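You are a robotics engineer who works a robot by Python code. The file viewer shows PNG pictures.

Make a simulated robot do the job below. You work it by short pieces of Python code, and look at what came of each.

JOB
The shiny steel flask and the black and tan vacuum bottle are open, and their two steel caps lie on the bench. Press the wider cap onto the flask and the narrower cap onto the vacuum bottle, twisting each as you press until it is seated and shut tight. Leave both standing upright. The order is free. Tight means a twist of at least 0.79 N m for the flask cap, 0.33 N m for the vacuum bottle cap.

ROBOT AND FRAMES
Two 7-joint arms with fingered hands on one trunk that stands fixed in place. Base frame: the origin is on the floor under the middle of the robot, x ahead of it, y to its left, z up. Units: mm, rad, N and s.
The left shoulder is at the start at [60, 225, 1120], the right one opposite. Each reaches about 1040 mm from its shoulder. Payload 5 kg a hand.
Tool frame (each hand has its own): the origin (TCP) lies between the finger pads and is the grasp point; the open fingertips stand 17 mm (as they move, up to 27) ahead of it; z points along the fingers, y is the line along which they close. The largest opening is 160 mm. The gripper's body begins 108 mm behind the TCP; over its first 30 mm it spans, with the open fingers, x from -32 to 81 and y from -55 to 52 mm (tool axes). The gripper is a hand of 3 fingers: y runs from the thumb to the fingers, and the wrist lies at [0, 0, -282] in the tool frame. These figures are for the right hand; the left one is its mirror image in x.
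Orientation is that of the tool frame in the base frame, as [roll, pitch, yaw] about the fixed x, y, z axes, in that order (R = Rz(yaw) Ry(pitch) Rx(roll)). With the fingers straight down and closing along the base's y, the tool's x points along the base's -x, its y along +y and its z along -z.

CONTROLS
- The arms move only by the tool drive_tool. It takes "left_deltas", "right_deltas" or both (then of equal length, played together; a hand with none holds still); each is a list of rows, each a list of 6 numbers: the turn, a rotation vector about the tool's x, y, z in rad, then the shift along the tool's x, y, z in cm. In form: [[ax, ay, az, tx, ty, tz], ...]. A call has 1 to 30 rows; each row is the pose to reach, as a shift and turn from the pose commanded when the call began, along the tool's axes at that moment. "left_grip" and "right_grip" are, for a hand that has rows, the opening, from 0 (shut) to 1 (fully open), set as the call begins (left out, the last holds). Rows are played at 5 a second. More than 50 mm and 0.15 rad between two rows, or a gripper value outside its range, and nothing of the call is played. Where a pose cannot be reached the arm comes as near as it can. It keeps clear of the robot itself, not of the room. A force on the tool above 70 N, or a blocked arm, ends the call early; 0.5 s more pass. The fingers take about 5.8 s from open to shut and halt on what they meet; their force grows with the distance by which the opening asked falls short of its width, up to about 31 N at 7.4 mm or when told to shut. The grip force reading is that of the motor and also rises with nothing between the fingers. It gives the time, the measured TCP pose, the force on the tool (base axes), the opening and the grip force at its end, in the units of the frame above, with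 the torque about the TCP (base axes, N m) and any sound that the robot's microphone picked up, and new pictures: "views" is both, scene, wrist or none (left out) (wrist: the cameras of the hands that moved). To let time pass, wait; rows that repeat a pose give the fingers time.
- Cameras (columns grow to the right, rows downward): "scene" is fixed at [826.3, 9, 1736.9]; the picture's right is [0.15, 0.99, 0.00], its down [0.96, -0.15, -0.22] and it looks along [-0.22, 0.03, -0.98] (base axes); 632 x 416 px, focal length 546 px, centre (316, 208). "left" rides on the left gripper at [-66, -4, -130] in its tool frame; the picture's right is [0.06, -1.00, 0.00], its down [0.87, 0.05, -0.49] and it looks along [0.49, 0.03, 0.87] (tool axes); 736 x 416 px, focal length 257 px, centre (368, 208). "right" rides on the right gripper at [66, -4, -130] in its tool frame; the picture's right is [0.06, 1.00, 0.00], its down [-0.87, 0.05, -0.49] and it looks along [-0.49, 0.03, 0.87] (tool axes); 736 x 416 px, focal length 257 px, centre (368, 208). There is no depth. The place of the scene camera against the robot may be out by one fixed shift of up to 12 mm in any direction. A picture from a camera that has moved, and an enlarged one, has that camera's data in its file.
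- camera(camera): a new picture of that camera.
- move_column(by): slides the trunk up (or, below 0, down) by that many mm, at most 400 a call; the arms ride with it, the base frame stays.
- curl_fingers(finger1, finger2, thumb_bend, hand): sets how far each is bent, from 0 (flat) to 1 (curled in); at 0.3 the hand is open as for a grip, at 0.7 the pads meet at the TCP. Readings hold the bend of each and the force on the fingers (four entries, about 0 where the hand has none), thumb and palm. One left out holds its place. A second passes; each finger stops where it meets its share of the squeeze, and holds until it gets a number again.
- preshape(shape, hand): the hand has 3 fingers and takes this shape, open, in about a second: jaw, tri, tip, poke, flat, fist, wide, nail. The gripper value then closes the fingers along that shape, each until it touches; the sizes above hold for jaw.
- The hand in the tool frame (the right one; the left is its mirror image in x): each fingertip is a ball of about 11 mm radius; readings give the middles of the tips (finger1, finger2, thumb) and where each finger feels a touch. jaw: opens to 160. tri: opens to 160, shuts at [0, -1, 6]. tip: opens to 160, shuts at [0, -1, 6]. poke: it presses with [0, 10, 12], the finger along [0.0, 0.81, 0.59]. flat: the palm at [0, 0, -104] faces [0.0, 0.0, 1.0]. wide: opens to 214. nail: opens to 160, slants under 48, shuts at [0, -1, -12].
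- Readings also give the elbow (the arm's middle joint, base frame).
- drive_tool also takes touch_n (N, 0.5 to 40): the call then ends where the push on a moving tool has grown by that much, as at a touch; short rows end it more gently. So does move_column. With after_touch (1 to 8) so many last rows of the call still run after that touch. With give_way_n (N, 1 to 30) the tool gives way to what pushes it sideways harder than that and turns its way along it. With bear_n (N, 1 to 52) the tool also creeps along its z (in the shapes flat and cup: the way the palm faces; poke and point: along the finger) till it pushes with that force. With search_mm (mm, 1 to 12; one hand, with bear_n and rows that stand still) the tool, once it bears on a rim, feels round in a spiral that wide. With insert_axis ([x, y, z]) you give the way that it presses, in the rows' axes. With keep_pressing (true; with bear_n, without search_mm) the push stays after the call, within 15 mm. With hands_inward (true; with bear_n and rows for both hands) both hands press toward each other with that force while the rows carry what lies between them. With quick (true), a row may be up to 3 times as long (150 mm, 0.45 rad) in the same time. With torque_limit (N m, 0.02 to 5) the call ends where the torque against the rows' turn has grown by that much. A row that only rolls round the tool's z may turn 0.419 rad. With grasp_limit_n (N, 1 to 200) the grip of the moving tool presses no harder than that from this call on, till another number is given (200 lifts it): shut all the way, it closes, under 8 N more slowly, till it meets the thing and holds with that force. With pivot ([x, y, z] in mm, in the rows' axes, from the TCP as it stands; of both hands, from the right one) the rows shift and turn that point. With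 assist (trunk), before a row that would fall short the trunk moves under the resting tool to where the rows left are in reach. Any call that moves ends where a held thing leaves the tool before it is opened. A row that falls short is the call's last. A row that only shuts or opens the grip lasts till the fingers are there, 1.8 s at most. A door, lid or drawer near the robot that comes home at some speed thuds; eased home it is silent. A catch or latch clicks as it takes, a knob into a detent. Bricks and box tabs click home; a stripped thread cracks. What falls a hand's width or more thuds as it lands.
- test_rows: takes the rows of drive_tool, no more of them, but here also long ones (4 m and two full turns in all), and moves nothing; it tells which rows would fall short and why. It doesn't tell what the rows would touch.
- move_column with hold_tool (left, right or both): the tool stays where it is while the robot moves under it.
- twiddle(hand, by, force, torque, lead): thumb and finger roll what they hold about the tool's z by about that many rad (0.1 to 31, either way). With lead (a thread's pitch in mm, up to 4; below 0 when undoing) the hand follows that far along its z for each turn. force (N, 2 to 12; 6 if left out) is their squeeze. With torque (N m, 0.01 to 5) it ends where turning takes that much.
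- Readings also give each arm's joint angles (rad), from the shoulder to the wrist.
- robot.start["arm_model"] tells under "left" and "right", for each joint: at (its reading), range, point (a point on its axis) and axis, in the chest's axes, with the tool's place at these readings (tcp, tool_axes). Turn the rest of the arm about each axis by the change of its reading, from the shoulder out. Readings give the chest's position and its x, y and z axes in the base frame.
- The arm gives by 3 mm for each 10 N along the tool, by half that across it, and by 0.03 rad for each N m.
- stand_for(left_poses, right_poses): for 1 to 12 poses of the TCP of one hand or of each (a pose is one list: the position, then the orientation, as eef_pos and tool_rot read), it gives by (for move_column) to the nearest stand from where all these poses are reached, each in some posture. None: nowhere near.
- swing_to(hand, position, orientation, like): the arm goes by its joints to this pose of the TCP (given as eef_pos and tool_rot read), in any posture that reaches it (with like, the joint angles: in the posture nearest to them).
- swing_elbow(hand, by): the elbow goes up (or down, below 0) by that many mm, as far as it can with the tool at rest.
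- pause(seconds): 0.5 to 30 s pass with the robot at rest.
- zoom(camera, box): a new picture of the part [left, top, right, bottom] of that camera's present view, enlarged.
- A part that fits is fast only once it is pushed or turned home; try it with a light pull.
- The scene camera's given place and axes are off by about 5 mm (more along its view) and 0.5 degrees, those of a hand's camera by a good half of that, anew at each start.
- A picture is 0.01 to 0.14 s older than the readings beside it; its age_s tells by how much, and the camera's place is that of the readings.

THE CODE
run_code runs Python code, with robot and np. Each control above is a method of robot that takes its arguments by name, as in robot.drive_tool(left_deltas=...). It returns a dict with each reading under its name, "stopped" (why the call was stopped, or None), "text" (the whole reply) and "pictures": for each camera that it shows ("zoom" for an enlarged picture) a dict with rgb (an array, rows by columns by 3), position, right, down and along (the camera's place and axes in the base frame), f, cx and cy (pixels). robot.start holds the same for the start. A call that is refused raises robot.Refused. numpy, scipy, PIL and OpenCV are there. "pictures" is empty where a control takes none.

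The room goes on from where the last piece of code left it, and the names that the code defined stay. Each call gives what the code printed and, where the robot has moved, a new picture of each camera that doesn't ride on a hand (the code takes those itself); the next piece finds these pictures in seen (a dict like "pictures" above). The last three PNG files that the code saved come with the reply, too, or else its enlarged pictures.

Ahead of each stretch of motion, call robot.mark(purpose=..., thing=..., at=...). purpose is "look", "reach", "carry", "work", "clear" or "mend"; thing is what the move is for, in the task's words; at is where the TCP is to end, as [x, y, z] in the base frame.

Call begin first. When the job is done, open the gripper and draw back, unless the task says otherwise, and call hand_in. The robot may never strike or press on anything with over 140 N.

Request:
begin()

```text
The code runs in /workdir/runs/start0.
time_s: 0.0
left_eef_pos: [612.5, 302.4, 1116.9]
left_tool_rot: [3.141, 0.0, -3.14]
left_wrist_force: [-0.8, -0.8, -0.7]
left_ft_torque: [0.0, 0.01, -0.01]
left_finger_gap: 159.7
left_grip_force: 0.1
left_shape: jaw
left_bend: [0.3, 0.3, 0.3]
left_finger forces: [0.0, 0.0, 0.0, 0.1, 0.0, 0.1]
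left_fingertips: [[-14.3, 90.9, 5.4], [15.2, 90.9, 5.5], [-0.2, -91.8, 4.4]]
left_joint angles: [-0.049, 0.428, -0.01, 1.422, -0.822, 1.576, 1.237]
left_elbow: [263.2, 338.2, 1453.0]
right_eef_pos: [576.1, -186.2, 1119.3]
right_tool_rot: [-3.141, 0.0, 3.139]
right_wrist_force: [-0.5, 0.0, -1.3]
right_ft_torque: [0.01, -0.01, -0.01]
right_finger_gap: 159.9
right_grip_force: 0.1
right_shape: jaw
right_bend: [0.3, 0.3, 0.3]
right_finger forces: [0.0, 0.0, 0.1, 0.0, 0.0, 0.1]
right_fingertips: [[14.5, 90.0, 7.0], [-15.4, 89.8, 7.2], [0.2, -91.2, 4.7]]
right_joint angles: [-0.147, 0.403, 0.14, 1.576, -0.857, 1.536, -1.604]
right_elbow: [249.4, -313.5, 1464.6]
trunk travel left (down, up): [-508.0, 82.0]
chest position: [0.1, -1.2, 1120.2]
chest axes: [[1.0, 0.0, -0.0001], [0.0, 1.0, 0.0], [0.0001, 0.0, 1.0]]
at 0 s; pictures: scene
```

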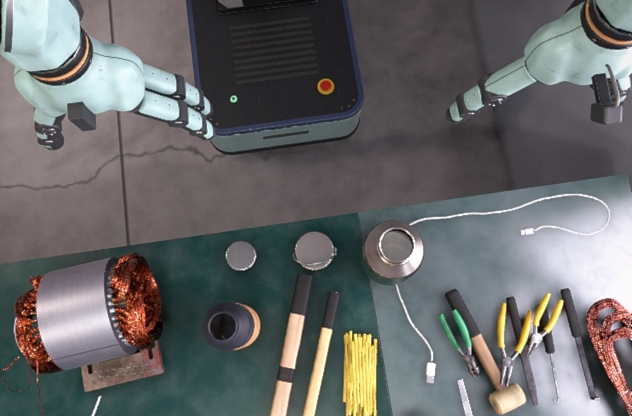

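```python
import numpy as np, json
from PIL import Image
print(robot.start.keys())
print(robot.start['arm_model'])
p=robot.start['pictures']['scene']
print({k:v for k,v in p.items() if k!='rgb'})
z=robot.zoom(camera='scene',box=[190,200,440,365])
Image.fromarray(z['pictures']['zoom']['rgb']).save('z0.png')
print({k:v for k,v in z['pictures']['zoom'].items() if k!='rgb'}, z['pictures']['zoom']['rgb'].shape)
L0=robot.camera(camera='left');R0=robot.camera(camera='right')
Image.fromarray(L0['pictures']['left']['rgb']).save('l0.png')
Image.fromarray(R0['pictures']['right']['rgb']).save('r0.png')
print({k:v for k,v in L0['pictures']['left'].items() if k!='rgb'})
print({k:v for k,v in R0['pictures']['right'].items() if k!='rgb'})
```

```text
dict_keys(['stopped', 'text', 'time_s', 'left_eef_pos', 'left_tool_rot', 'left_wrist_force', 'left_ft_torque', 'left_finger_gap', 'left_grip_force', 'left_shape', 'left_bend', 'left_finger forces', 'left_fingertips', 'left_joint angles', 'left_elbow', 'right_eef_pos', 'right_tool_rot', 'right_wrist_force', 'right_ft_torque', 'right_finger_gap', 'right_grip_force', 'right_shape', 'right_bend', 'right_finger forces', 'right_fingertips', 'right_joint angles', 'right_elbow', 'trunk travel left (down, up)', 'chest position', 'chest axes', 'pictures', 'arm_model'])
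{'left': {'at': [-0.04852, 0.42761, -0.01117, 1.42227, -0.82222, 1.57551, 1.23761], 'range': [[-2.25147, 2.25147], [-1.46608, 2.05949], [-2.56563, 2.56563], [0.03491, 2.56563], [-2.86234, 2.86234], [-2.86234, 2.86234], [-3.00197, 3.00197]], 'point': [[59.9, 166.2, -160.3], [59.9, 224.8, 0.1], [109.8, 260.1, 103.9], [261.6, 335.8, 331.5], [381.0, 333.6, 339.0], [611.8, 302.8, 279.7], [611.8, 302.8, 209.7]], 'axis': [[-0.0001, 0.3429, 0.9394], [0.0485, 0.9383, -0.3425], [-0.4142, -0.2931, -0.8617], [0.0384, 0.9403, -0.3383], [-0.9607, 0.1279, 0.2465], [-0.2834, 0.8183, 0.5001], [-0.0002, 0.0, 1.0]], 'slides': [False, False, False, False, False, False, False], 'tcp': [611.8, 302.8, -2.0], 'tool_axes': [[-1.0, -0.0001, -0.0002], [-0.0001, 1.0, 0.0], [0.0002, 0.0, -1.0]]}, 'right': {'at': [-0.14713, 0.403, 0.13928, 1.57551, -0.85643, 1.53554, -1.60326], 'range': [[-2.25147, 2.25147], [-1.46608, 2.05949], [-2.56563, 2.56563], [0.03491, 2.56563], [-2.86234, 2.86234], [-2.86234, 2.86234], [-3.00197, 3.00197]], 'point': [[59.9, -166.3, -160.3], [59.9, -224.9, 0.1], [106.6, -256.4, 106.6], [250.0, -314.8, 344.5], [364.6, -280.9, 347.6], [575.8, -187.5, 281.3], [575.8, -187.4, 211.3]], 'axis': [[0.0001, 0.3429, -0.9394], [-0.1467, 0.9292, 0.3392], [0.3879, -0.2614, 0.8839], [-0.2715, 0.884, 0.3806], [0.879, 0.3888, -0.2761], [0.0292, 0.8658, -0.4995], [0.0003, 0.0007, -1.0]], 'slides': [False, False, False, False, False, False, False], 'tcp': [575.9, -187.3, -0.4], 'tool_axes': [[-1.0, 0.0011, -0.0003], [0.0011, 1.0, 0.0007], [0.0003, 0.0007, -1.0]]}}
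{'position': array([ 826.3,    9. , 1736.9]), 'right': array([0.154 , 0.9881, 0.    ]), 'down': array([ 0.9641, -0.1502, -0.2192]), 'along': array([-0.2166,  0.0337, -0.9757]), 'f': 545.8, 'cx': 316.0, 'cy': 208.0, 'age_s': 0.079}
{'position': array([ 826.3,    9. , 1736.9]), 'right': array([0.154 , 0.9881, 0.    ]), 'down': array([ 0.9641, -0.1502, -0.2192]), 'along': array([-0.2166,  0.0337, -0.9757]), 'f': 1376.0, 'cx': 318.5, 'cy': 20.2, 'age_s': 0.079} (416, 632, 3)
{'position': array([ 678.7,  298.1, 1247.1]), 'right': array([-6.170e-02, -9.981e-01,  8.000e-04]), 'down': array([-0.8688,  0.0541,  0.4922]), 'along': array([-0.4913,  0.0296, -0.8704]), 'f': 256.7, 'cx': 368.0, 'cy': 208.0, 'age_s': 0.046}
{'position': array([ 510.2, -191.3, 1249.8]), 'right': array([-6.040e-02,  9.981e-01,  3.000e-04]), 'down': array([0.8699, 0.0525, 0.4903]), 'along': array([ 0.4895,  0.0299, -0.8716]), 'f': 256.7, 'cx': 368.0, 'cy': 208.0, 'age_s': 0.028}
at 0 s; pictures: z0.png, l0.png, r0.png
```

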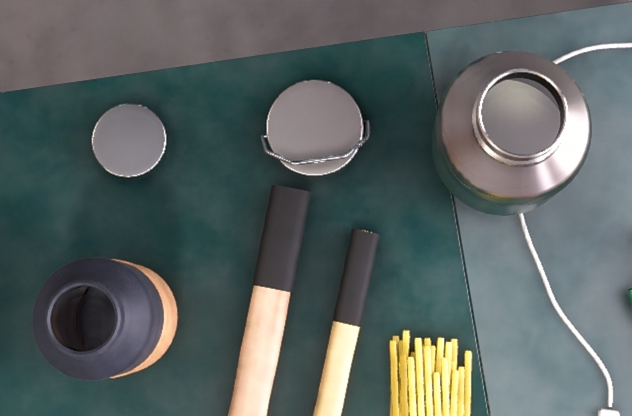

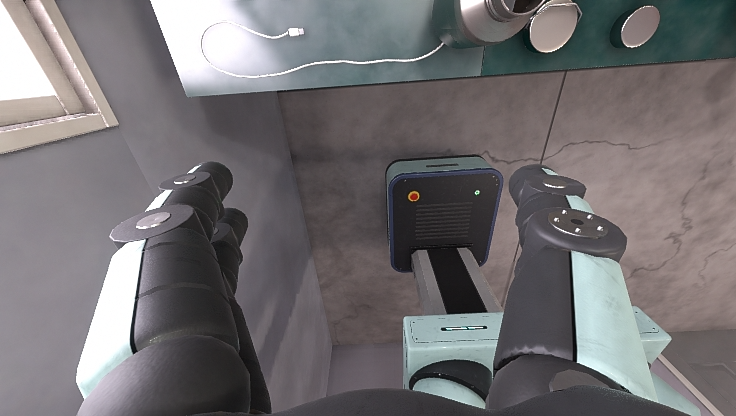

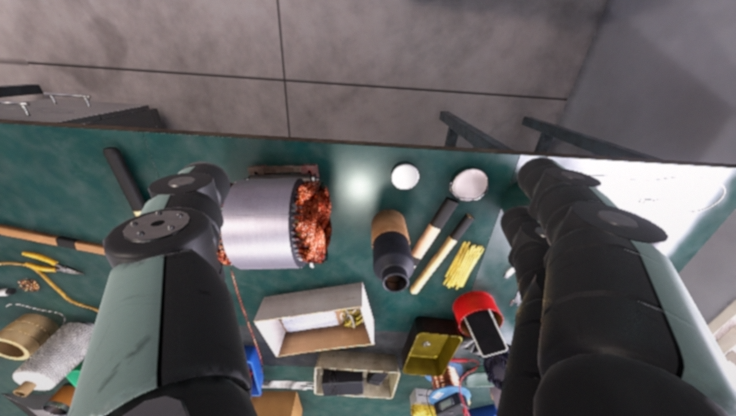

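```python
def Z(cam,box,name):
    z=robot.zoom(camera=cam,box=box)['pictures']['zoom']
    Image.fromarray(z['rgb']).save(name+'.png')
    print(name,z['rgb'].shape,z['f'],z['cx'],z['cy'])
    return z
zs_caps=Z('scene',[218,218,348,304],'zs_caps')
zl=Z('left',[420,0,680,100],'zl')
zr=Z('right',[340,150,560,300],'zr')
```

```text
zs_caps (416, 632, 3) 2640.0 475.6 -48.4
zl (416, 736, 3) 726.8 -147.2 588.8
zr (416, 736, 3) 712.0 140.6 160.9
at 0 s; pictures: zs_caps.png, zl.png, zr.png
```

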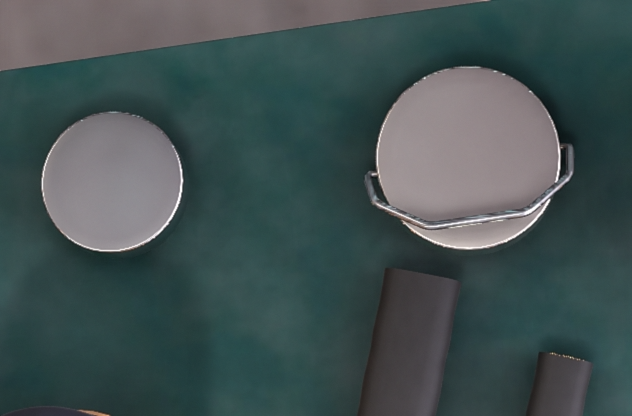

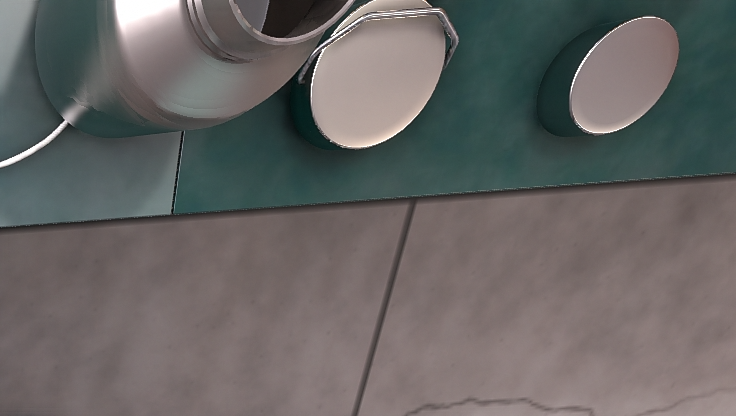

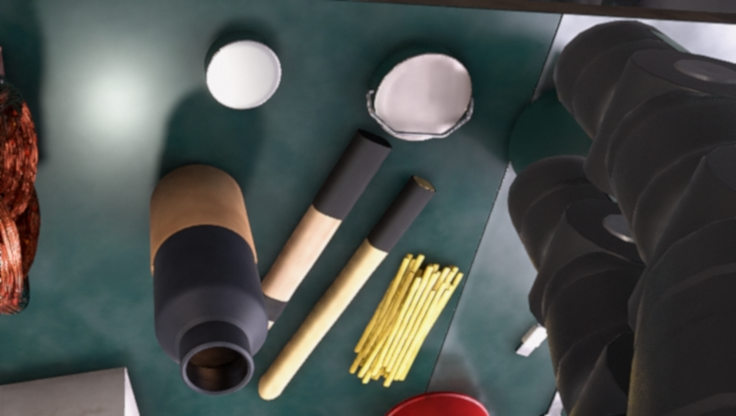

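```python
def ray(p,u,v):
    d=np.array(p['along'])+np.array(p['right'])*(u-p['cx'])/p['f']+np.array(p['down'])*(v-p['cy'])/p['f']
    return np.array(p['position'],float), d/np.linalg.norm(d)
def tri(*obs):
    A=np.zeros((3,3));b=np.zeros(3);rs=[]
    for p,u,v in obs:
        o,d=ray(p,u,v);M=np.eye(3)-np.outer(d,d);A+=M;b+=M@o;rs.append((o,M))
    x=np.linalg.solve(A,b)
    return x.round(1),[round(float(np.linalg.norm(M@(x-o))),1) for o,M in rs]
def onz(p,u,v,z):
    o,d=ray(p,u,v);return o+d*(z-o[2])/d[2]
def proj(p,X):
    X=np.array(X,float)-p['position'];z=X@p['along']
    return np.stack([p['cx']+p['f']*(X@p['right'])/z,p['cy']+p['f']*(X@p['down'])/z],-1)
z0=z['pictures']['zoom']
print('small cap',tri((zs_caps,112,181),(zl,625,75),(zr,243.5,74)))
print('wide cap',tri((zs_caps,468,157),(zl,378,73),(zr,424,96)))
print('bottle mouth',tri((z0,84,317),(zr,217,367)))
print('bench seam corner',tri((z0,426,32),(zl,173,214),(zr,562,14)))
zl2=Z('left',[510,0,600,60],'zl2')
zr2=Z('right',[435,160,505,205],'zr2')
zs2=Z('scene',[345,210,445,292],'zs2')
```

```text
small cap (array([ 691.5, -103.7,  793.1]), [11.7, 9.0, 5.9])
wide cap (array([701.2,  24.3, 792.7]), [10.3, 7.8, 5.0])
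bottle mouth (array([ 801.8, -124.5,  957.2]), [6.4, 6.4])
bench seam corner (array([642.4, 112.9, 773. ]), [10.3, 6.5, 5.3])
zl2 (416, 736, 3) 1780.0 -928.5 1442.1
zr2 (416, 736, 3) 2373.4 -574.9 443.7
zs2 (416, 632, 3) 2768.8 -84.8 -10.1
at 0 s; pictures: zl2.png, zr2.png, zs2.png
```

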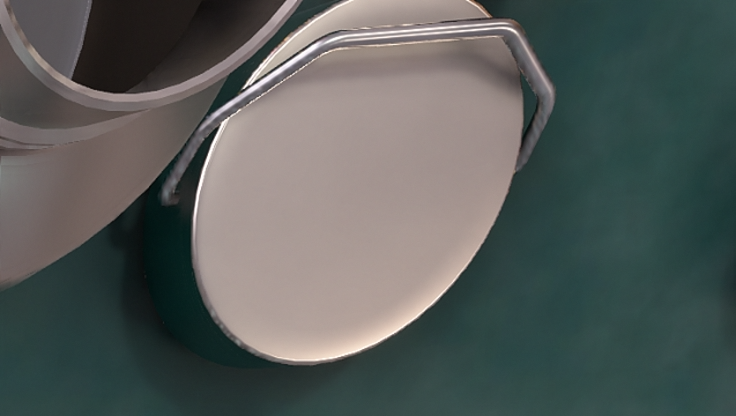

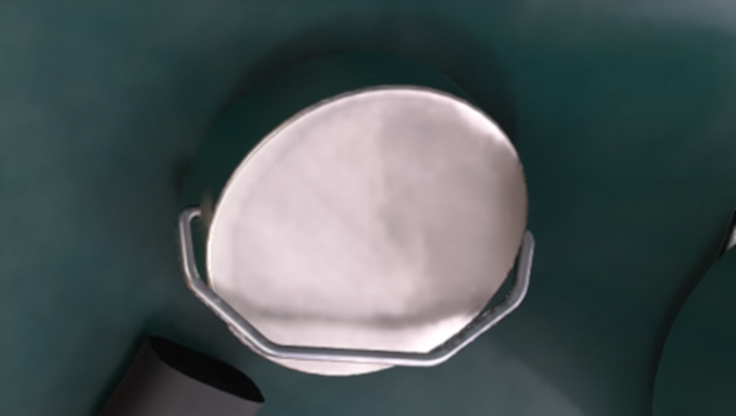

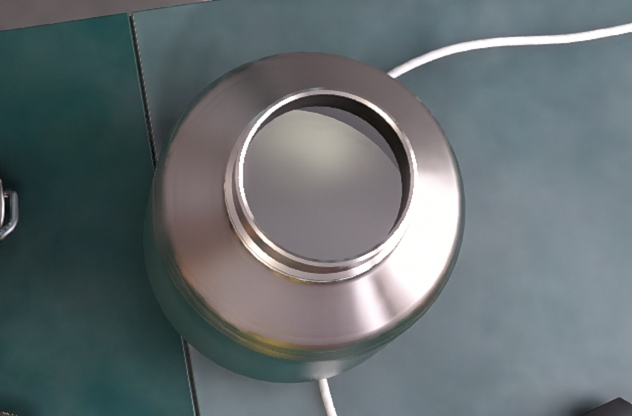

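```python
print('small cap',tri((zl,625,75),(zr,243.5,74)))
print('wide cap',tri((zl,378,73),(zr,424,96)))
print('bench seam corner',tri((zl,173,214),(zr,562,14)))
print('bail corner A',tri((zl2,512,28),(zr2,273,351)), tri((zl2,512,28),(zr2,273,351),(zs_caps,425,226)))
print('bail corner B',tri((zl2,335,39),(zr2,430,359)))
print('bail corner C',tri((zl2,547,94),(zr2,193,281)))
print('bail corner D',tri((zl2,208,126),(zr2,520,297)))
zl3=Z('left',[595,0,675,60],'zl3')
zr3=Z('right',[345,200,445,300],'zr3')
zs3=Z('scene',[190,290,280,362],'zs3')
```

```text
small cap (array([ 699.1, -107.8,  783.9]), [1.5, 1.5])
wide cap (array([707.7,  22.4, 785.5]), [1.7, 1.7])
bench seam corner (array([647.5, 111.3, 766.7]), [1.1, 1.1])
bail corner A (array([731.7,   4.5, 796. ]), [0.4, 0.4]) (array([724.7,   6.1, 803.3]), [7.0, 5.6, 10.1])
bail corner B (array([732.1,  39.1, 795.2]), [0.5, 0.5])
bail corner C (array([721. , -12.6, 786.3]), [0.6, 0.6])
bail corner D (array([719.5,  57.7, 788.6]), [0.7, 0.7])
zl3 (416, 736, 3) 1780.0 -1483.2 1442.1
zr3 (416, 736, 3) 1068.0 255.7 33.3
zs3 (416, 632, 3) 3153.4 784.0 -473.8
at 0 s; pictures: zl3.png, zr3.png, zs3.png
```

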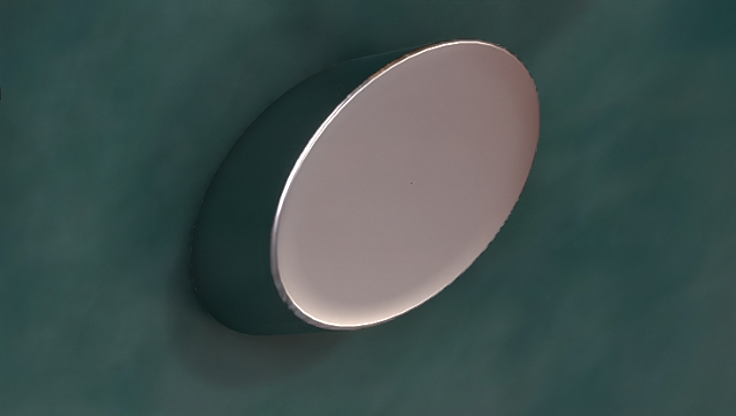

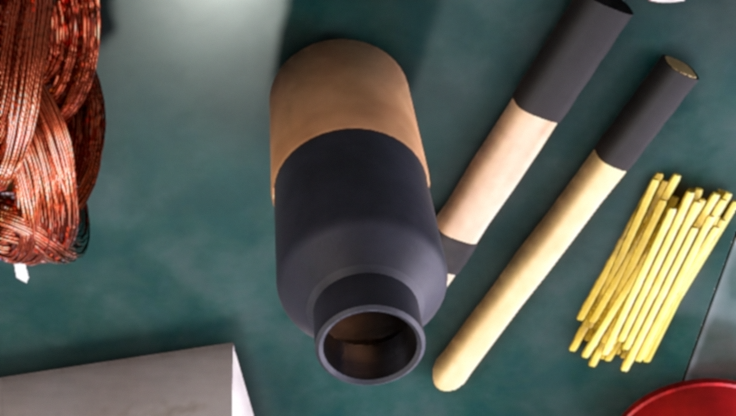

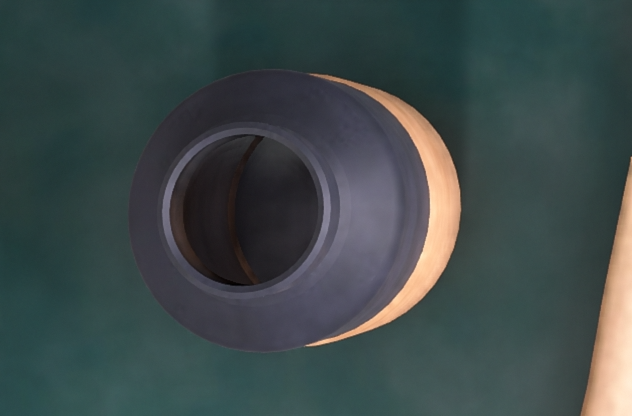

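```python
zl4=Z('left',[425,0,555,70],'zl4')
zr4=Z('right',[375,155,435,195],'zr4')
zr5=Z('right',[470,140,570,230],'zr5')
```

```text
zl4 (416, 736, 3) 1453.5 -322.7 1177.6
zr4 (416, 736, 3) 2670.0 -16.8 551.2
zr5 (416, 736, 3) 1186.7 -334.6 314.3
at 0 s; pictures: zl4.png, zr4.png, zr5.png
```

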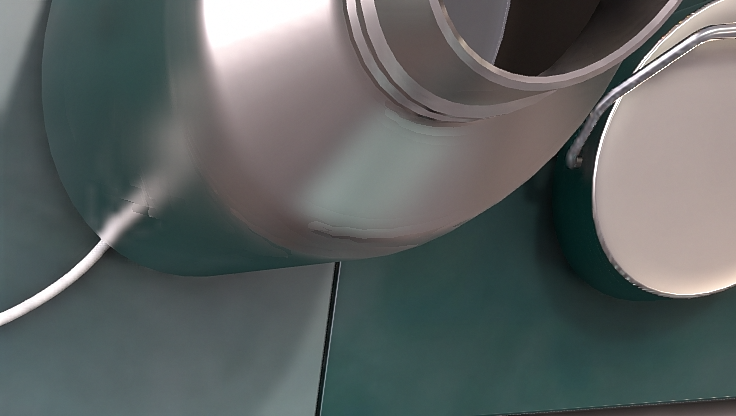

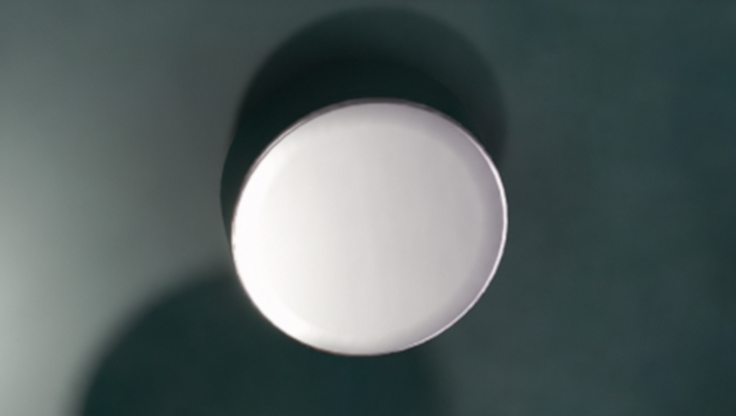

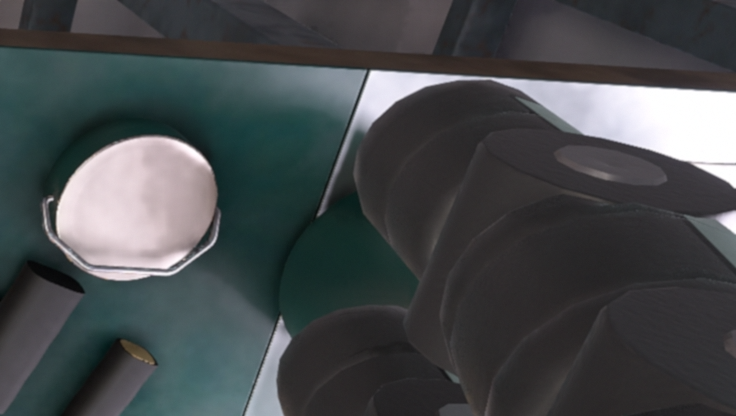

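```python
from scipy.optimize import least_squares
import cv2
def circfit(p,pts,z):
    P=np.array([onz(p,u,v,z)[:2] for u,v in pts])
    r=least_squares(lambda c:np.linalg.norm(P-c[:2],axis=1)-c[2],[*P.mean(0),30])
    return r.x.round(1),round(float(np.abs(r.fun).max()),2)
sc_l=[(271,250),(290,170),(350,93),(420,49),(470,40),(520,62),(540,120),(520,195),(460,272),(400,314),(340,330),(290,308)]
sc_r=[(231,240),(250,170),(310,113),(380,98),(450,118),(495,165),(508,220),(485,290),(430,338),(360,355),(290,335),(245,285)]
wc_l=[(192,230),(205,165),(240,95),(300,28),(523,130),(505,200),(460,270),(390,337),(310,365),(240,343),(202,290)]
wc_r=[(206,258),(222,190),(280,125),(340,95),(400,86),(470,105),(515,150),(528,205),(330,375)]
for z_ in (778,782,785,788,792):
    print(z_,'small',circfit(zl3,sc_l,z_),circfit(zr4,sc_r,z_),'wide',circfit(zl2,wc_l,z_),circfit(zr2,wc_r,z_))
# bottom
scb_l=[(192,262),(200,210),(230,150),(280,100),(340,62),(205,305),(250,335)]
wcb_l=[(143,260),(150,205),(160,310),(195,348),(245,366)]
for z_ in (758,762,765,768):
    print(z_,'bottom',circfit(zl3,scb_l,z_),circfit(zl2,wcb_l,z_))
for (p,u,v),X in [((zs_caps,112,181),[699.1,-107.8,783.9]),((zs_caps,468,157),[707.7,22.4,785.5]),((z0,426,32),[647.5,111.3,766.7]),((zs_caps,425,226),[731.7,4.5,796])]:
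    print((np.array(X)-onz(p,u,v,X[2])).round(1))
```

```text
778 small (array([ 700. , -113. ,   25.8]), 0.38) (array([ 700.8, -106.1,   26.2]), 0.36) wide (array([709.3,  17.5,  33.6]), 0.7) (array([711. ,  25.7,  34.4]), 0.22)
782 small (array([ 699.8, -109.5,   25.6]), 0.38) (array([ 699.2, -106.8,   25.9]), 0.35) wide (array([709. ,  19.9,  33.3]), 0.69) (array([709.3,  23.9,  34.1]), 0.22)
785 small (array([ 699.6, -106.9,   25.4]), 0.37) (array([ 697.9, -107.4,   25.8]), 0.35) wide (array([708.8,  21.7,  33.1]), 0.69) (array([708. ,  22.5,  33.8]), 0.22)
788 small (array([ 699.5, -104.2,   25.3]), 0.37) (array([ 696.7, -107.9,   25.6]), 0.35) wide (array([708.6,  23.5,  32.9]), 0.68) (array([706.7,  21.1,  33.6]), 0.22)
792 small (array([ 699.3, -100.7,   25.1]), 0.37) (array([ 695.1, -108.6,   25.4]), 0.35) wide (array([708.4,  25.9,  32.6]), 0.68) (array([705. ,  19.3,  33.3]), 0.22)
758 bottom (array([ 699.8, -112.6,   26. ]), 0.51) (array([709.1,  17.9,  33.2]), 0.55)
762 bottom (array([ 699.6, -109.3,   25.8]), 0.5) (array([708.8,  20.2,  32.9]), 0.54)
765 bottom (array([ 699.5, -106.8,   25.7]), 0.5) (array([708.7,  21.9,  32.7]), 0.54)
768 bottom (array([ 699.3, -104.2,   25.5]), 0.5) (array([708.5,  23.7,  32.5]), 0.53)
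[20.4 -6.2  0. ]
[17.5 -5.   0. ]
[16.  -6.5  0. ]
[17.9 -3.7  0. ]
at 0 s; pictures: none, as the robot has not moved
```

```python
bm_s=[(162,210),(175,163),(210,133),(248,126),(290,137),(320,168),(331,210),(318,255),(285,285),(245,294),(200,280),(172,250)]
bm_r=[(316,342),(325,320),(345,308),(370,304),(400,310),(420,326),(426,345),(418,365),(398,380),(370,385),(343,379),(323,362)]
fm_s=[(238,178),(250,133),(285,99),(328,89),(372,100),(405,133),(417,178),(405,222),(372,257),(328,268),(283,256),(250,223)]
fm_l=[(430,0),(440,30),(465,62),(500,83),(540,90),(580,82),(625,60),(660,30),(683,0)]
off=np.array([17.5,-5.3,0])
for z_ in (930,940,945,950,955,960):
    print(z_,'bottle',circfit(zs3,bm_s,z_)[0]+off,circfit(zr3,bm_r,z_))
for z_ in (900,910,920,930,940,950,960):
    print(z_,'flask',circfit(zs2,fm_s,z_)[0]+off,circfit(zl4,fm_l,z_))
print('flask base L',circfit(zl4,[(50,10),(42,70),(48,140),(70,200),(105,245),(150,270),(195,277)],765))
print('flask base R',circfit(zr5,[(280,300),(283,265),(298,235),(325,208),(355,196)],765))
print('bottle base R',circfit(zr3,[(271,92),(282,64),(305,46),(340,38),(375,46),(400,68)],765))
```

```text
930 bottle [ 816.9 -128.2   20.9] (array([ 833.8, -124.2,   22.8]), 1.15)
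940 bottle [ 817.3 -126.6   20.6] (array([ 823.7, -126.3,   22.1]), 1.11)
945 bottle [ 817.4 -125.8   20.5] (array([ 818.6, -127.3,   21.7]), 1.1)
950 bottle [ 817.6 -125.    20.4] (array([ 813.5, -128.4,   21.4]), 1.08)
955 bottle [ 817.8 -124.1   20.3] (array([ 808.5, -129.4,   21. ]), 1.06)
960 bottle [ 817.9 -123.3   20.1] (array([ 803.4, -130.5,   20.6]), 1.04)
900 flask [735.4 147.9  27.5] (array([740.7, 128.1,  27.8]), 0.21)
910 flask [736.7 146.2  27.2] (array([739., 133.,  27.]), 0.2)
920 flask [738.  144.4  26.8] (array([737.2, 137.9,  26.2]), 0.2)
930 flask [739.3 142.7  26.5] (array([735.4, 142.8,  25.4]), 0.19)
940 flask [740.6 141.   26.2] (array([733.6, 147.7,  24.6]), 0.18)
950 flask [741.9 139.3  25.9] (array([731.8, 152.6,  23.8]), 0.18)
960 flask [743.2 137.5  25.5] (array([730. , 157.5,  23. ]), 0.17)
flask base L (array([738.8, 146.6,  50.1]), 0.32)
flask base R (array([738. , 144.1,  38.6]), 0.89)
bottle base R (array([ 819. , -127.9,   36.6]), 0.27)
at 0 s; pictures: none, as the robot has not moved
```

```python
def corr(p):
    q=dict(p);q['position']=np.array(p['position'])+off;return q
def overlay(p,rings,name,scale=2,gamma=1.0):
    im=(255*(p['rgb']/255.)**gamma).astype(np.uint8)
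    im=cv2.resize(im,None,fx=scale,fy=scale,interpolation=cv2.INTER_CUBIC)
    cols=[(255,0,0),(0,255,0),(0,128,255),(255,255,0),(255,0,255),(0,255,255)]
    for i,(x,y,z_,r) in enumerate(rings):
        t=np.linspace(0,2*np.pi,72,endpoint=False)
        uv=proj(p,np.c_[x+r*np.cos(t),y+r*np.sin(t),np.full_like(t,z_)])*scale
        for u,v in uv:
            if abs(u)<1e4 and abs(v)<1e4: cv2.circle(im,(int(round(u)),int(round(v))),1,cols[i%6],-1)
    Image.fromarray(im).save(name+'.png')
bx,by=818.5,-127.3
overlay(zr3,[(bx,by,765,37),(bx,by,835,37.5),(bx,by,905,37),(bx,by,925,21),(bx,by,945,21)],'o1',gamma=.7)
fx,fy=738,145
R_=[(fx,fy,765,50),(fx,fy,875,50),(fx,fy,905,29.5),(fx,fy,912,29.5),(fx,fy,930,26)]
overlay(zl4,R_,'o2');overlay(corr(zs2),R_,'o3')
S=corr(robot.start['pictures']['scene'])
for n,(u,v) in dict(cab1=(397,285),cab2=(412,222),cab3=(432,372),edgeL=(630,176),edgeR=(0,264),h1=(304,274),h1b=(285,375),h2=(334,292),h2b=(310,410),ys=(360,333)).items():
    print(n,onz(S,u,v,770).round(0))
Rp=R0['pictures']['right']
print('stator',tri((S,160,300),(Rp,331,220)), tri((S,110,300),(Rp,292,228)))
print(onz(S,160,300,860),onz(S,135,254,860),onz(S,140,350,860))
```

```text
cab1 [788. 157. 770.]
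cab2 [681. 204. 770.]
cab3 [942. 188. 770.]
edgeL [658. 617. 770.]
edgeR [ 643. -533.  770.]
h1 [744.  -2. 770.]
h1b [908. -60. 770.]
h2 [783.  45. 770.]
h2b [971. -26. 770.]
ys [859.  78. 770.]
stator (array([ 759.1, -239. ,  855.6]), [4.1, 4.1]) (array([ 751.1, -299.3,  900. ]), [1.6, 1.6])
[ 758.84407363 -233.60022013  860.        ] [ 679.37416969 -266.76464777  860.        ] [ 830.69763933 -271.41357491  860.        ]
at 0 s; pictures: o1.png, o2.png, o3.png
```

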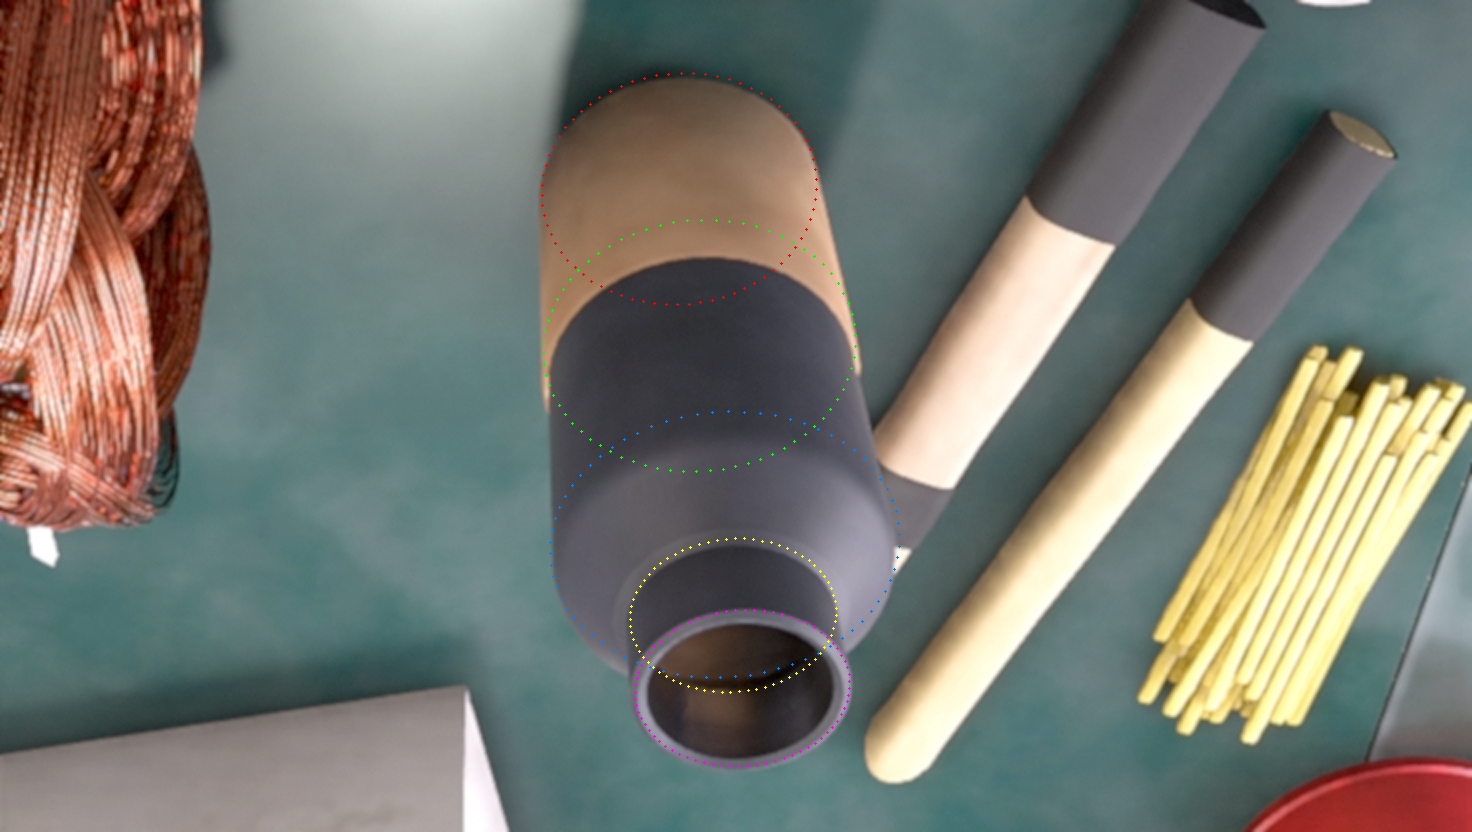

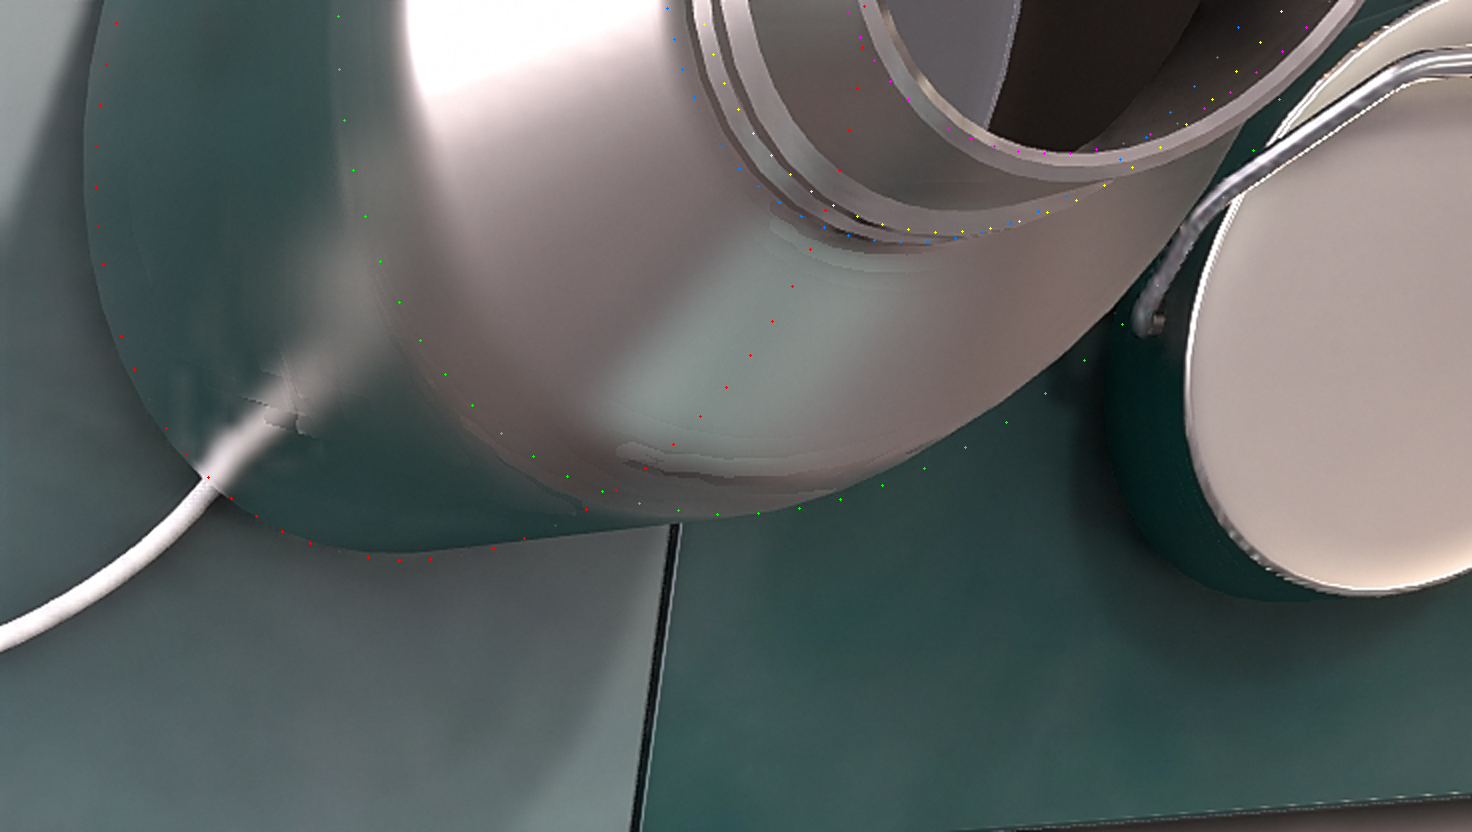

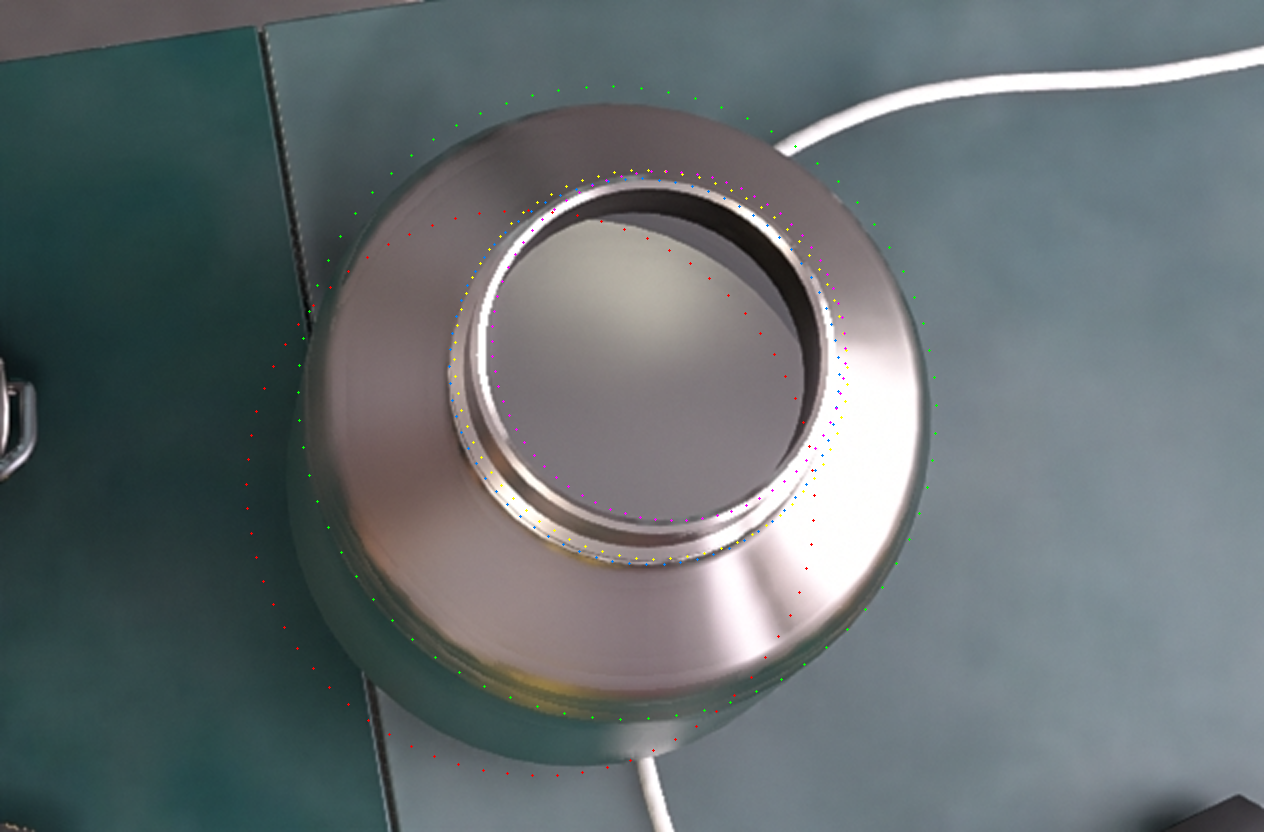

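```python
def h(l): return [(u/2,v/2) for u,v in l]
obs=[(zl4,h([(105,0),(90,70),(84,150),(88,240),(105,320),(140,400),(200,473),(270,522),(330,545),(400,553)]),0,0),
(zl4,h([(720,519),(790,505),(860,482)]),1,0),
(zl4,h([(861,0),(880,60),(930,122),(1000,167),(1080,182),(1160,168),(1250,120),(1320,58),(1367,0)]),2,0),
(zs2,h([(288,480),(295,560),(325,630),(380,692),(460,742),(570,766),(660,753)]),0,1),
(zs2,h([(610,103),(500,120),(400,185),(330,290),(720,122),(830,188),(905,295),(930,410),(910,520),(850,620)]),1,1),
(zs2,fm_s,2,1),
(zr5,[(280,300),(283,265),(298,235),(325,208),(355,196)],0,0)]
def ringres(p,pts,c,a,r):
    out=[]
    for u,v in pts:
        o,d=ray(p,u,v);X=o+d*((c-o)@a)/(d@a);out.append(np.linalg.norm(X-c)-r)
    return out
def res(x,tilt=True):
    a=np.array([x[2]*tilt,x[3]*tilt,1.]);a/=np.linalg.norm(a);c0=np.array([x[0],x[1],768.])
    H=[0,x[4],x[5]];Rr=[x[6],x[7],x[8]];out=[]
    for p,pts,k,sc in obs:
        out+=ringres(corr(p) if sc else p,pts,c0+a*H[k],a,Rr[k])
    return np.array(out)
for tilt in (True,False):
    r=least_squares(res,[738,146,0,0,110,160,50,50,26],args=(tilt,))
    print(r.x.round(3),np.sqrt((r.fun**2).mean()),r.fun.round(1))
zl5=Z('left',[425,20,475,55],'zl5')
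zs5=Z('scene',[355,250,425,296],'zs5')
```

```text
[ 7.39074e+02  1.51005e+02 -6.00000e-03 -5.20000e-02  9.81990e+01
  1.60736e+02  4.76320e+01  4.95860e+01  2.69910e+01] 1.2139245847299316 [-0.6 -0.7 -0.8 -0.5 -0.2  0.2  0.5  1.1  1.8  2.5  1.   0.8  1.  -0.5
  0.1  0.2  0.6  1.   1.3  1.3  1.1  0.8  1.3  1.9  1.9  1.2  0.9  0.9
  1.  -0.2  0.2 -0.4 -0.9 -0.1  0.1 -0.  -0.2 -0.6 -0.6 -1.2 -1.7 -1.7
 -1.4 -0.7 -0.4 -0.3 -0.2  0.6  0.7  0.5 -0.2 -2.7 -2.3 -1.7 -1.5 -4.1]
[ 738.173  147.181 5893.761   43.144   94.125  162.868   47.469   49.823
   27.145] 2.6211277019729637 [ 3.   2.9  2.6  2.6  2.6  2.5  2.1  1.9  1.9  1.9  0.5  0.7  1.2 -3.7
 -2.5 -1.4  0.1  1.4  2.4  3.   3.1  3.  -2.3 -1.4 -0.9 -0.8 -0.   1.4
  2.7 -0.1  0.4 -0.  -0.3  0.   0.2 -0.  -0.4 -1.  -1.1  3.6  2.  -0.2
 -2.4 -3.8 -5.1 -5.1 -3.8 -0.6  1.9  3.8  4.3 -5.  -4.6 -3.8 -3.4 -5.8]
zl5 (416, 736, 3) 3051.5 -606.6 2234.5
zs5 (416, 632, 3) 4927.6 -352.1 -378.9
at 0 s; pictures: zl5.png, zs5.png
```

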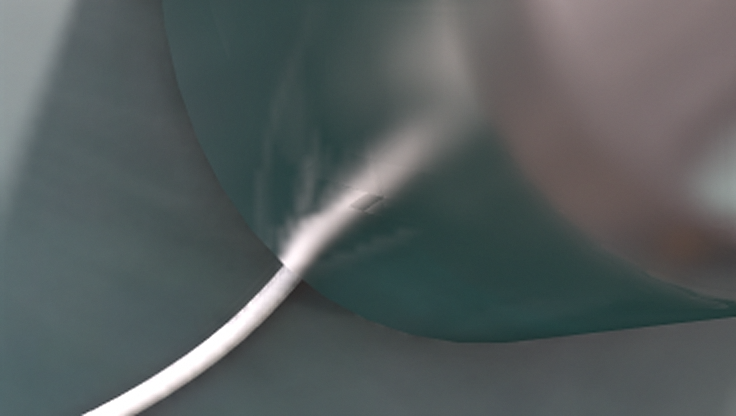

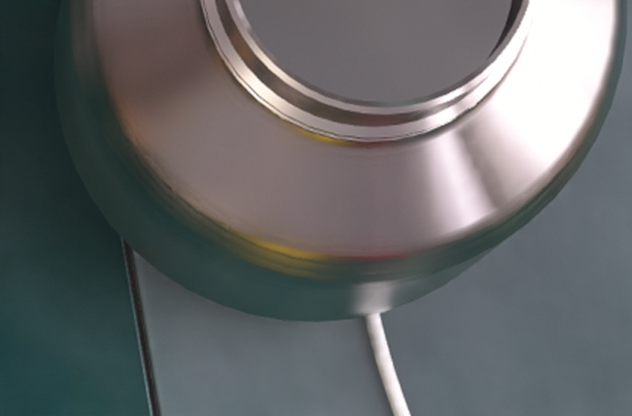

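```python
from scipy.spatial.transform import Rotation as Rot, Slerp
AM=robot.start['arm_model']
def fk(hand,q,chest=(0,0,1120)):
    m=AM[hand];R=np.eye(3);t=np.zeros(3);pts=[]
    for i in range(7):
        a=np.array(m['axis'][i]);a=a/np.linalg.norm(a);p=np.array(m['point'][i])
        pts.append(R@p+t)
        Ri=Rot.from_rotvec(a*(q[i]-m['at'][i])).as_matrix()
        t=R@(p-Ri@p)+t;R=R@Ri
    return R@np.array(m['tcp'])+t+chest, R@np.array(m['tool_axes']).T, np.array(pts)+chest
for q4 in (0.035,0.1,0.2,0.3,0.4,0.5,0.6,0.7,0.8,1.0):
    q=list(AM['right']['at']);q[3]=q4
    _,_,pts=fk('right',q);print(q4,np.linalg.norm(pts[5]-pts[1]).round(1))
def ik(hand,P,R,q0,chest):
    lo,hi=np.array(AM[hand]['range']).T;lo=lo.copy();hi=hi.copy();lo[6]=-9;hi[6]=9
    def f(q):
        p,r,_=fk(hand,q,chest)
        return np.r_[p-P,300*Rot.from_matrix(r@R.T).as_rotvec(),0.5*(q-q0)]
    s=least_squares(f,np.clip(q0,lo+1e-3,hi-1e-3),bounds=(lo,hi))
    return s.x,np.linalg.norm(s.fun[:6])
def Rdown(a):  # a: ccw turn from start orientation
    return Rot.from_euler('z',a).as_matrix()@np.diag([-1.,1,-1])
def Rside(psi,pitch=0):  # left hand, camera up
    z=np.array([np.cos(psi)*np.cos(pitch),np.sin(psi)*np.cos(pitch),-np.sin(pitch)]);y=np.array([-np.sin(psi),np.cos(psi),0])
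    return np.c_[np.cross(y,z),y,z]
print(Rside(0))
ch=np.array([0,0,1200.])
q=np.array(AM['right']['at'])
for P,a in [([708,22,794],np.radians(110)),([716,110,960],np.radians(110)),([716,110,935],np.radians(110)),([699,-107,794],np.radians(70)),([775,-127,975],np.radians(70))]:
    q,e=ik('right',np.array(P,float),Rdown(a),q,ch);print(P,q.round(2),round(e,2),fk('right',q,ch)[2][3].round())
q=np.array(AM['left']['at'])
for P,psi in [([739,148,840],-30),([716,110,840],-30),([818,-127,865],-25),([775,-127,865],-25)]:
    q,e=ik('left',np.array(P,float),Rside(np.radians(psi)),q,ch);print(P,q.round(2),round(e,2),fk('left',q,ch)[2][3].round())
def pose(P,R): return [*map(float,P),*map(float,Rot.from_matrix(R).as_euler('xyz'))]
print(robot.stand_for(right_poses=[pose([708,22,794],Rdown(np.radians(110))),pose([716,110,960],Rdown(1.9)),pose([716,110,930],Rdown(0)),pose([775,-127,975],Rdown(0)),pose([699,-107,794],Rdown(1))],left_poses=[pose([739,148,840],Rside(-.5)),pose([818,-127,865],Rside(-.45))])['text'])
print(robot.stand_for(right_poses=[pose([818.5,-127,965],Rdown(0))])['text'])
```

```text
0.035 756.2
0.1 757.9
0.2 759.0
0.3 758.1
0.4 755.4
0.5 750.8
0.6 744.4
0.7 736.1
0.8 725.9
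1.0 700.2
[[-0. -0.  1.]
 [ 0.  1.  0.]
 [-1.  0. -0.]]
[708, 22, 794] [-0.15  1.43  0.29  0.97 -1.1   1.17 -3.09] 0.0 [ 456. -164. 1244.]
[716, 110, 960] [-0.37  1.37  0.3   0.68 -1.09  1.59 -3.28] 0.0 [ 429.  -93. 1295.]
[716, 110, 935] [-0.36  1.4   0.3   0.69 -1.09  1.54 -3.25] 0.0 [ 432.  -93. 1283.]
[699, -107, 794] [-0.01  1.24  0.17  1.23 -0.97  0.97 -2.45] 0.0 [ 452. -245. 1291.]
[775, -127, 975] [-0.09  1.17  0.17  0.82 -0.97  1.51 -2.88] 0.0 [ 442. -228. 1330.]
[739, 148, 840] [ 1.06  1.69  0.82  1.66 -1.19 -0.69  1.11] 0.0 [ 279.  509. 1016.]
[716, 110, 840] [ 1.05  1.73  0.8   1.74 -1.06 -0.74  0.95] 0.0 [ 280.  501. 1004.]
[818, -127, 865] [ 0.46  1.99  1.02  1.31 -0.59 -0.89  0.66] 0.0 [396. 283. 985.]
[775, -127, 865] [ 0.53  2.01  0.99  1.46 -0.54 -0.98  0.59] 0.0 [383. 303. 971.]
solution.py:74: UserWarning: Gimbal lock detected. Setting third angle to zero since it is not possible to uniquely determine all angles.
by: None
by: None
at 0 s; pictures: scene
```

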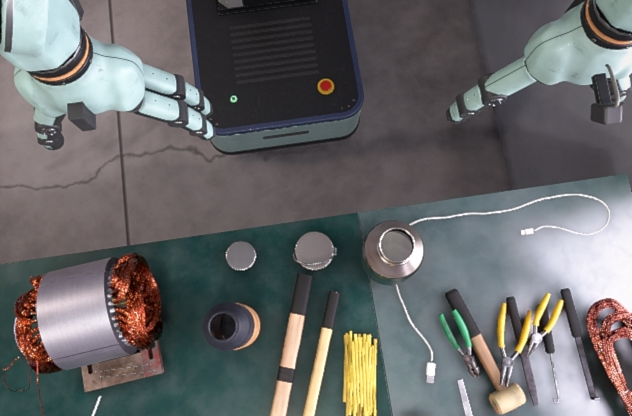

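```python
import warnings;warnings.filterwarnings('ignore')
D=np.radians
def sf(hand,P,R):
    return robot.stand_for(**{hand+'_poses':[pose(P,R)]})['text']
for P,a in [([708,22,794],110),([708,22,794],90),([708,22,794],0),([716,110,960],90),([716,110,960],0),([716,110,930],0),([710,100,950],0),([705,80,950],0),([775,-127,975],0),([775,-127,950],0),([760,-127,975],0),([745,-127,975],0),([699,-107,794],60)]:
    print('R',P,a,sf('right',P,Rdown(D(a))))
for P,a in [([708,22,794],110),([739,143,960],0),([716,110,960],0)]:
    print('L',P,a,sf('left',P,Rdown(D(a))))
for P,psi,pt in [([739,148,840],-30,0),([739,148,840],-30,15),([818,-127,865],-25,0),([818,-127,865],-25,15),([818,-127,865],-25,30)]:
    print('L',P,psi,pt,sf('left',P,Rside(D(psi),D(pt))))
```

```text
R [708, 22, 794] 110 by: 0.0
R [708, 22, 794] 90 by: 0.0
R [708, 22, 794] 0 by: 0.0
R [716, 110, 960] 90 by: None
R [716, 110, 960] 0 by: None
R [716, 110, 930] 0 by: None
R [710, 100, 950] 0 by: None
R [705, 80, 950] 0 by: None
R [775, -127, 975] 0 by: None
R [775, -127, 950] 0 by: None
R [760, -127, 975] 0 by: 0.0
R [745, -127, 975] 0 by: 0.0
R [699, -107, 794] 60 by: 0.0
L [708, 22, 794] 110 by: 0.0
L [739, 143, 960] 0 by: 0.0
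L [716, 110, 960] 0 by: 0.0
L [739, 148, 840] -30 0 by: 0.0
L [739, 148, 840] -30 15 by: 0.0
L [818, -127, 865] -25 0 by: 0.0
L [818, -127, 865] -25 15 by: 0.0
L [818, -127, 865] -25 30 by: 0.0
at 0 s; pictures: scene
```

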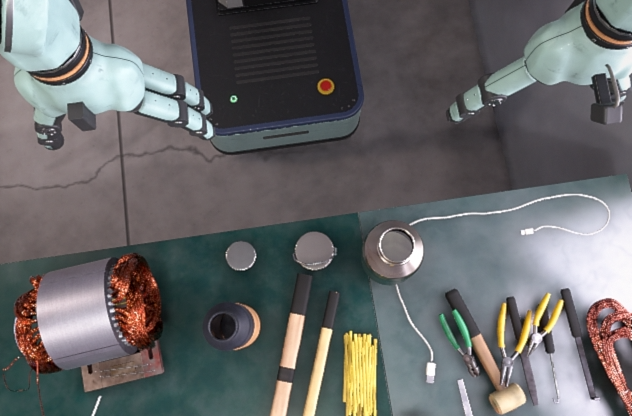

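```python
cur={}
for hnd in ('left','right'):
    cur[hnd]=(np.array(robot.start[hnd+'_eef_pos'],float),Rot.from_euler('xyz',robot.start[hnd+'_tool_rot']).as_matrix())
def rows_of(hand,poses,base=None):
    P0,R0_=base if base is not None else cur[hand]
    return [[*map(float,Rot.from_matrix(R0_.T@R).as_rotvec()),*map(float,R0_.T@(np.array(P,float)-P0)/10)] for P,R in poses]
def T(hand,poses):
    r=robot.test_rows(**{hand+'_deltas':rows_of(hand,poses)});return r
for P in ([716,110,960],[716,110,935],[705,80,950],[775,-127,975],[775,-127,950],[770,-135,965],[790,-127,975],[760,-127,975]):
    r=T('right',[(P,Rdown(0.5))]);print(P,np.linalg.norm(np.array(P)+[-60,225,282-1120]).round(),r['text'])
print(r.keys())
```

```text
[716, 110, 960] 747.0 every row is in reach
right fingertips at the last pose, as now bent (base frame): [[659.0, 181.0, 954.0], [685.0, 196.0, 954.0], [760.0, 29.0, 956.0]]
[716, 110, 935] 743.0 every row is in reach
right fingertips at the last pose, as now bent (base frame): [[659.0, 181.0, 929.0], [685.0, 196.0, 929.0], [760.0, 29.0, 931.0]]
[705, 80, 950] 722.0 every row is in reach
right fingertips at the last pose, as now bent (base frame): [[648.0, 151.0, 944.0], [674.0, 165.0, 944.0], [749.0, -1.0, 946.0]]
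[775, -127, 975] 735.0 every row is in reach
right fingertips at the last pose, as now bent (base frame): [[718.0, -56.0, 968.0], [745.0, -41.0, 968.0], [819.0, -208.0, 970.0]]
[775, -127, 950] 730.0 every row is in reach
right fingertips at the last pose, as now bent (base frame): [[718.0, -56.0, 943.0], [745.0, -41.0, 943.0], [819.0, -208.0, 945.0]]
[770, -135, 965] 727.0 every row is in reach
right fingertips at the last pose, as now bent (base frame): [[713.0, -64.0, 958.0], [740.0, -49.0, 958.0], [814.0, -216.0, 960.0]]
[790, -127, 975] 749.0 every row is in reach
right fingertips at the last pose, as now bent (base frame): [[733.0, -56.0, 968.0], [760.0, -41.0, 968.0], [834.0, -208.0, 970.0]]
[760, -127, 975] 720.0 every row is in reach
right fingertips at the last pose, as now bent (base frame): [[703.0, -56.0, 968.0], [730.0, -41.0, 968.0], [804.0, -208.0, 970.0]]
dict_keys(['stopped', 'text', 'every row is in reach', 'right fingertips at the last pose, as now bent (base frame)', 'pictures'])
at 0 s; pictures: scene
```

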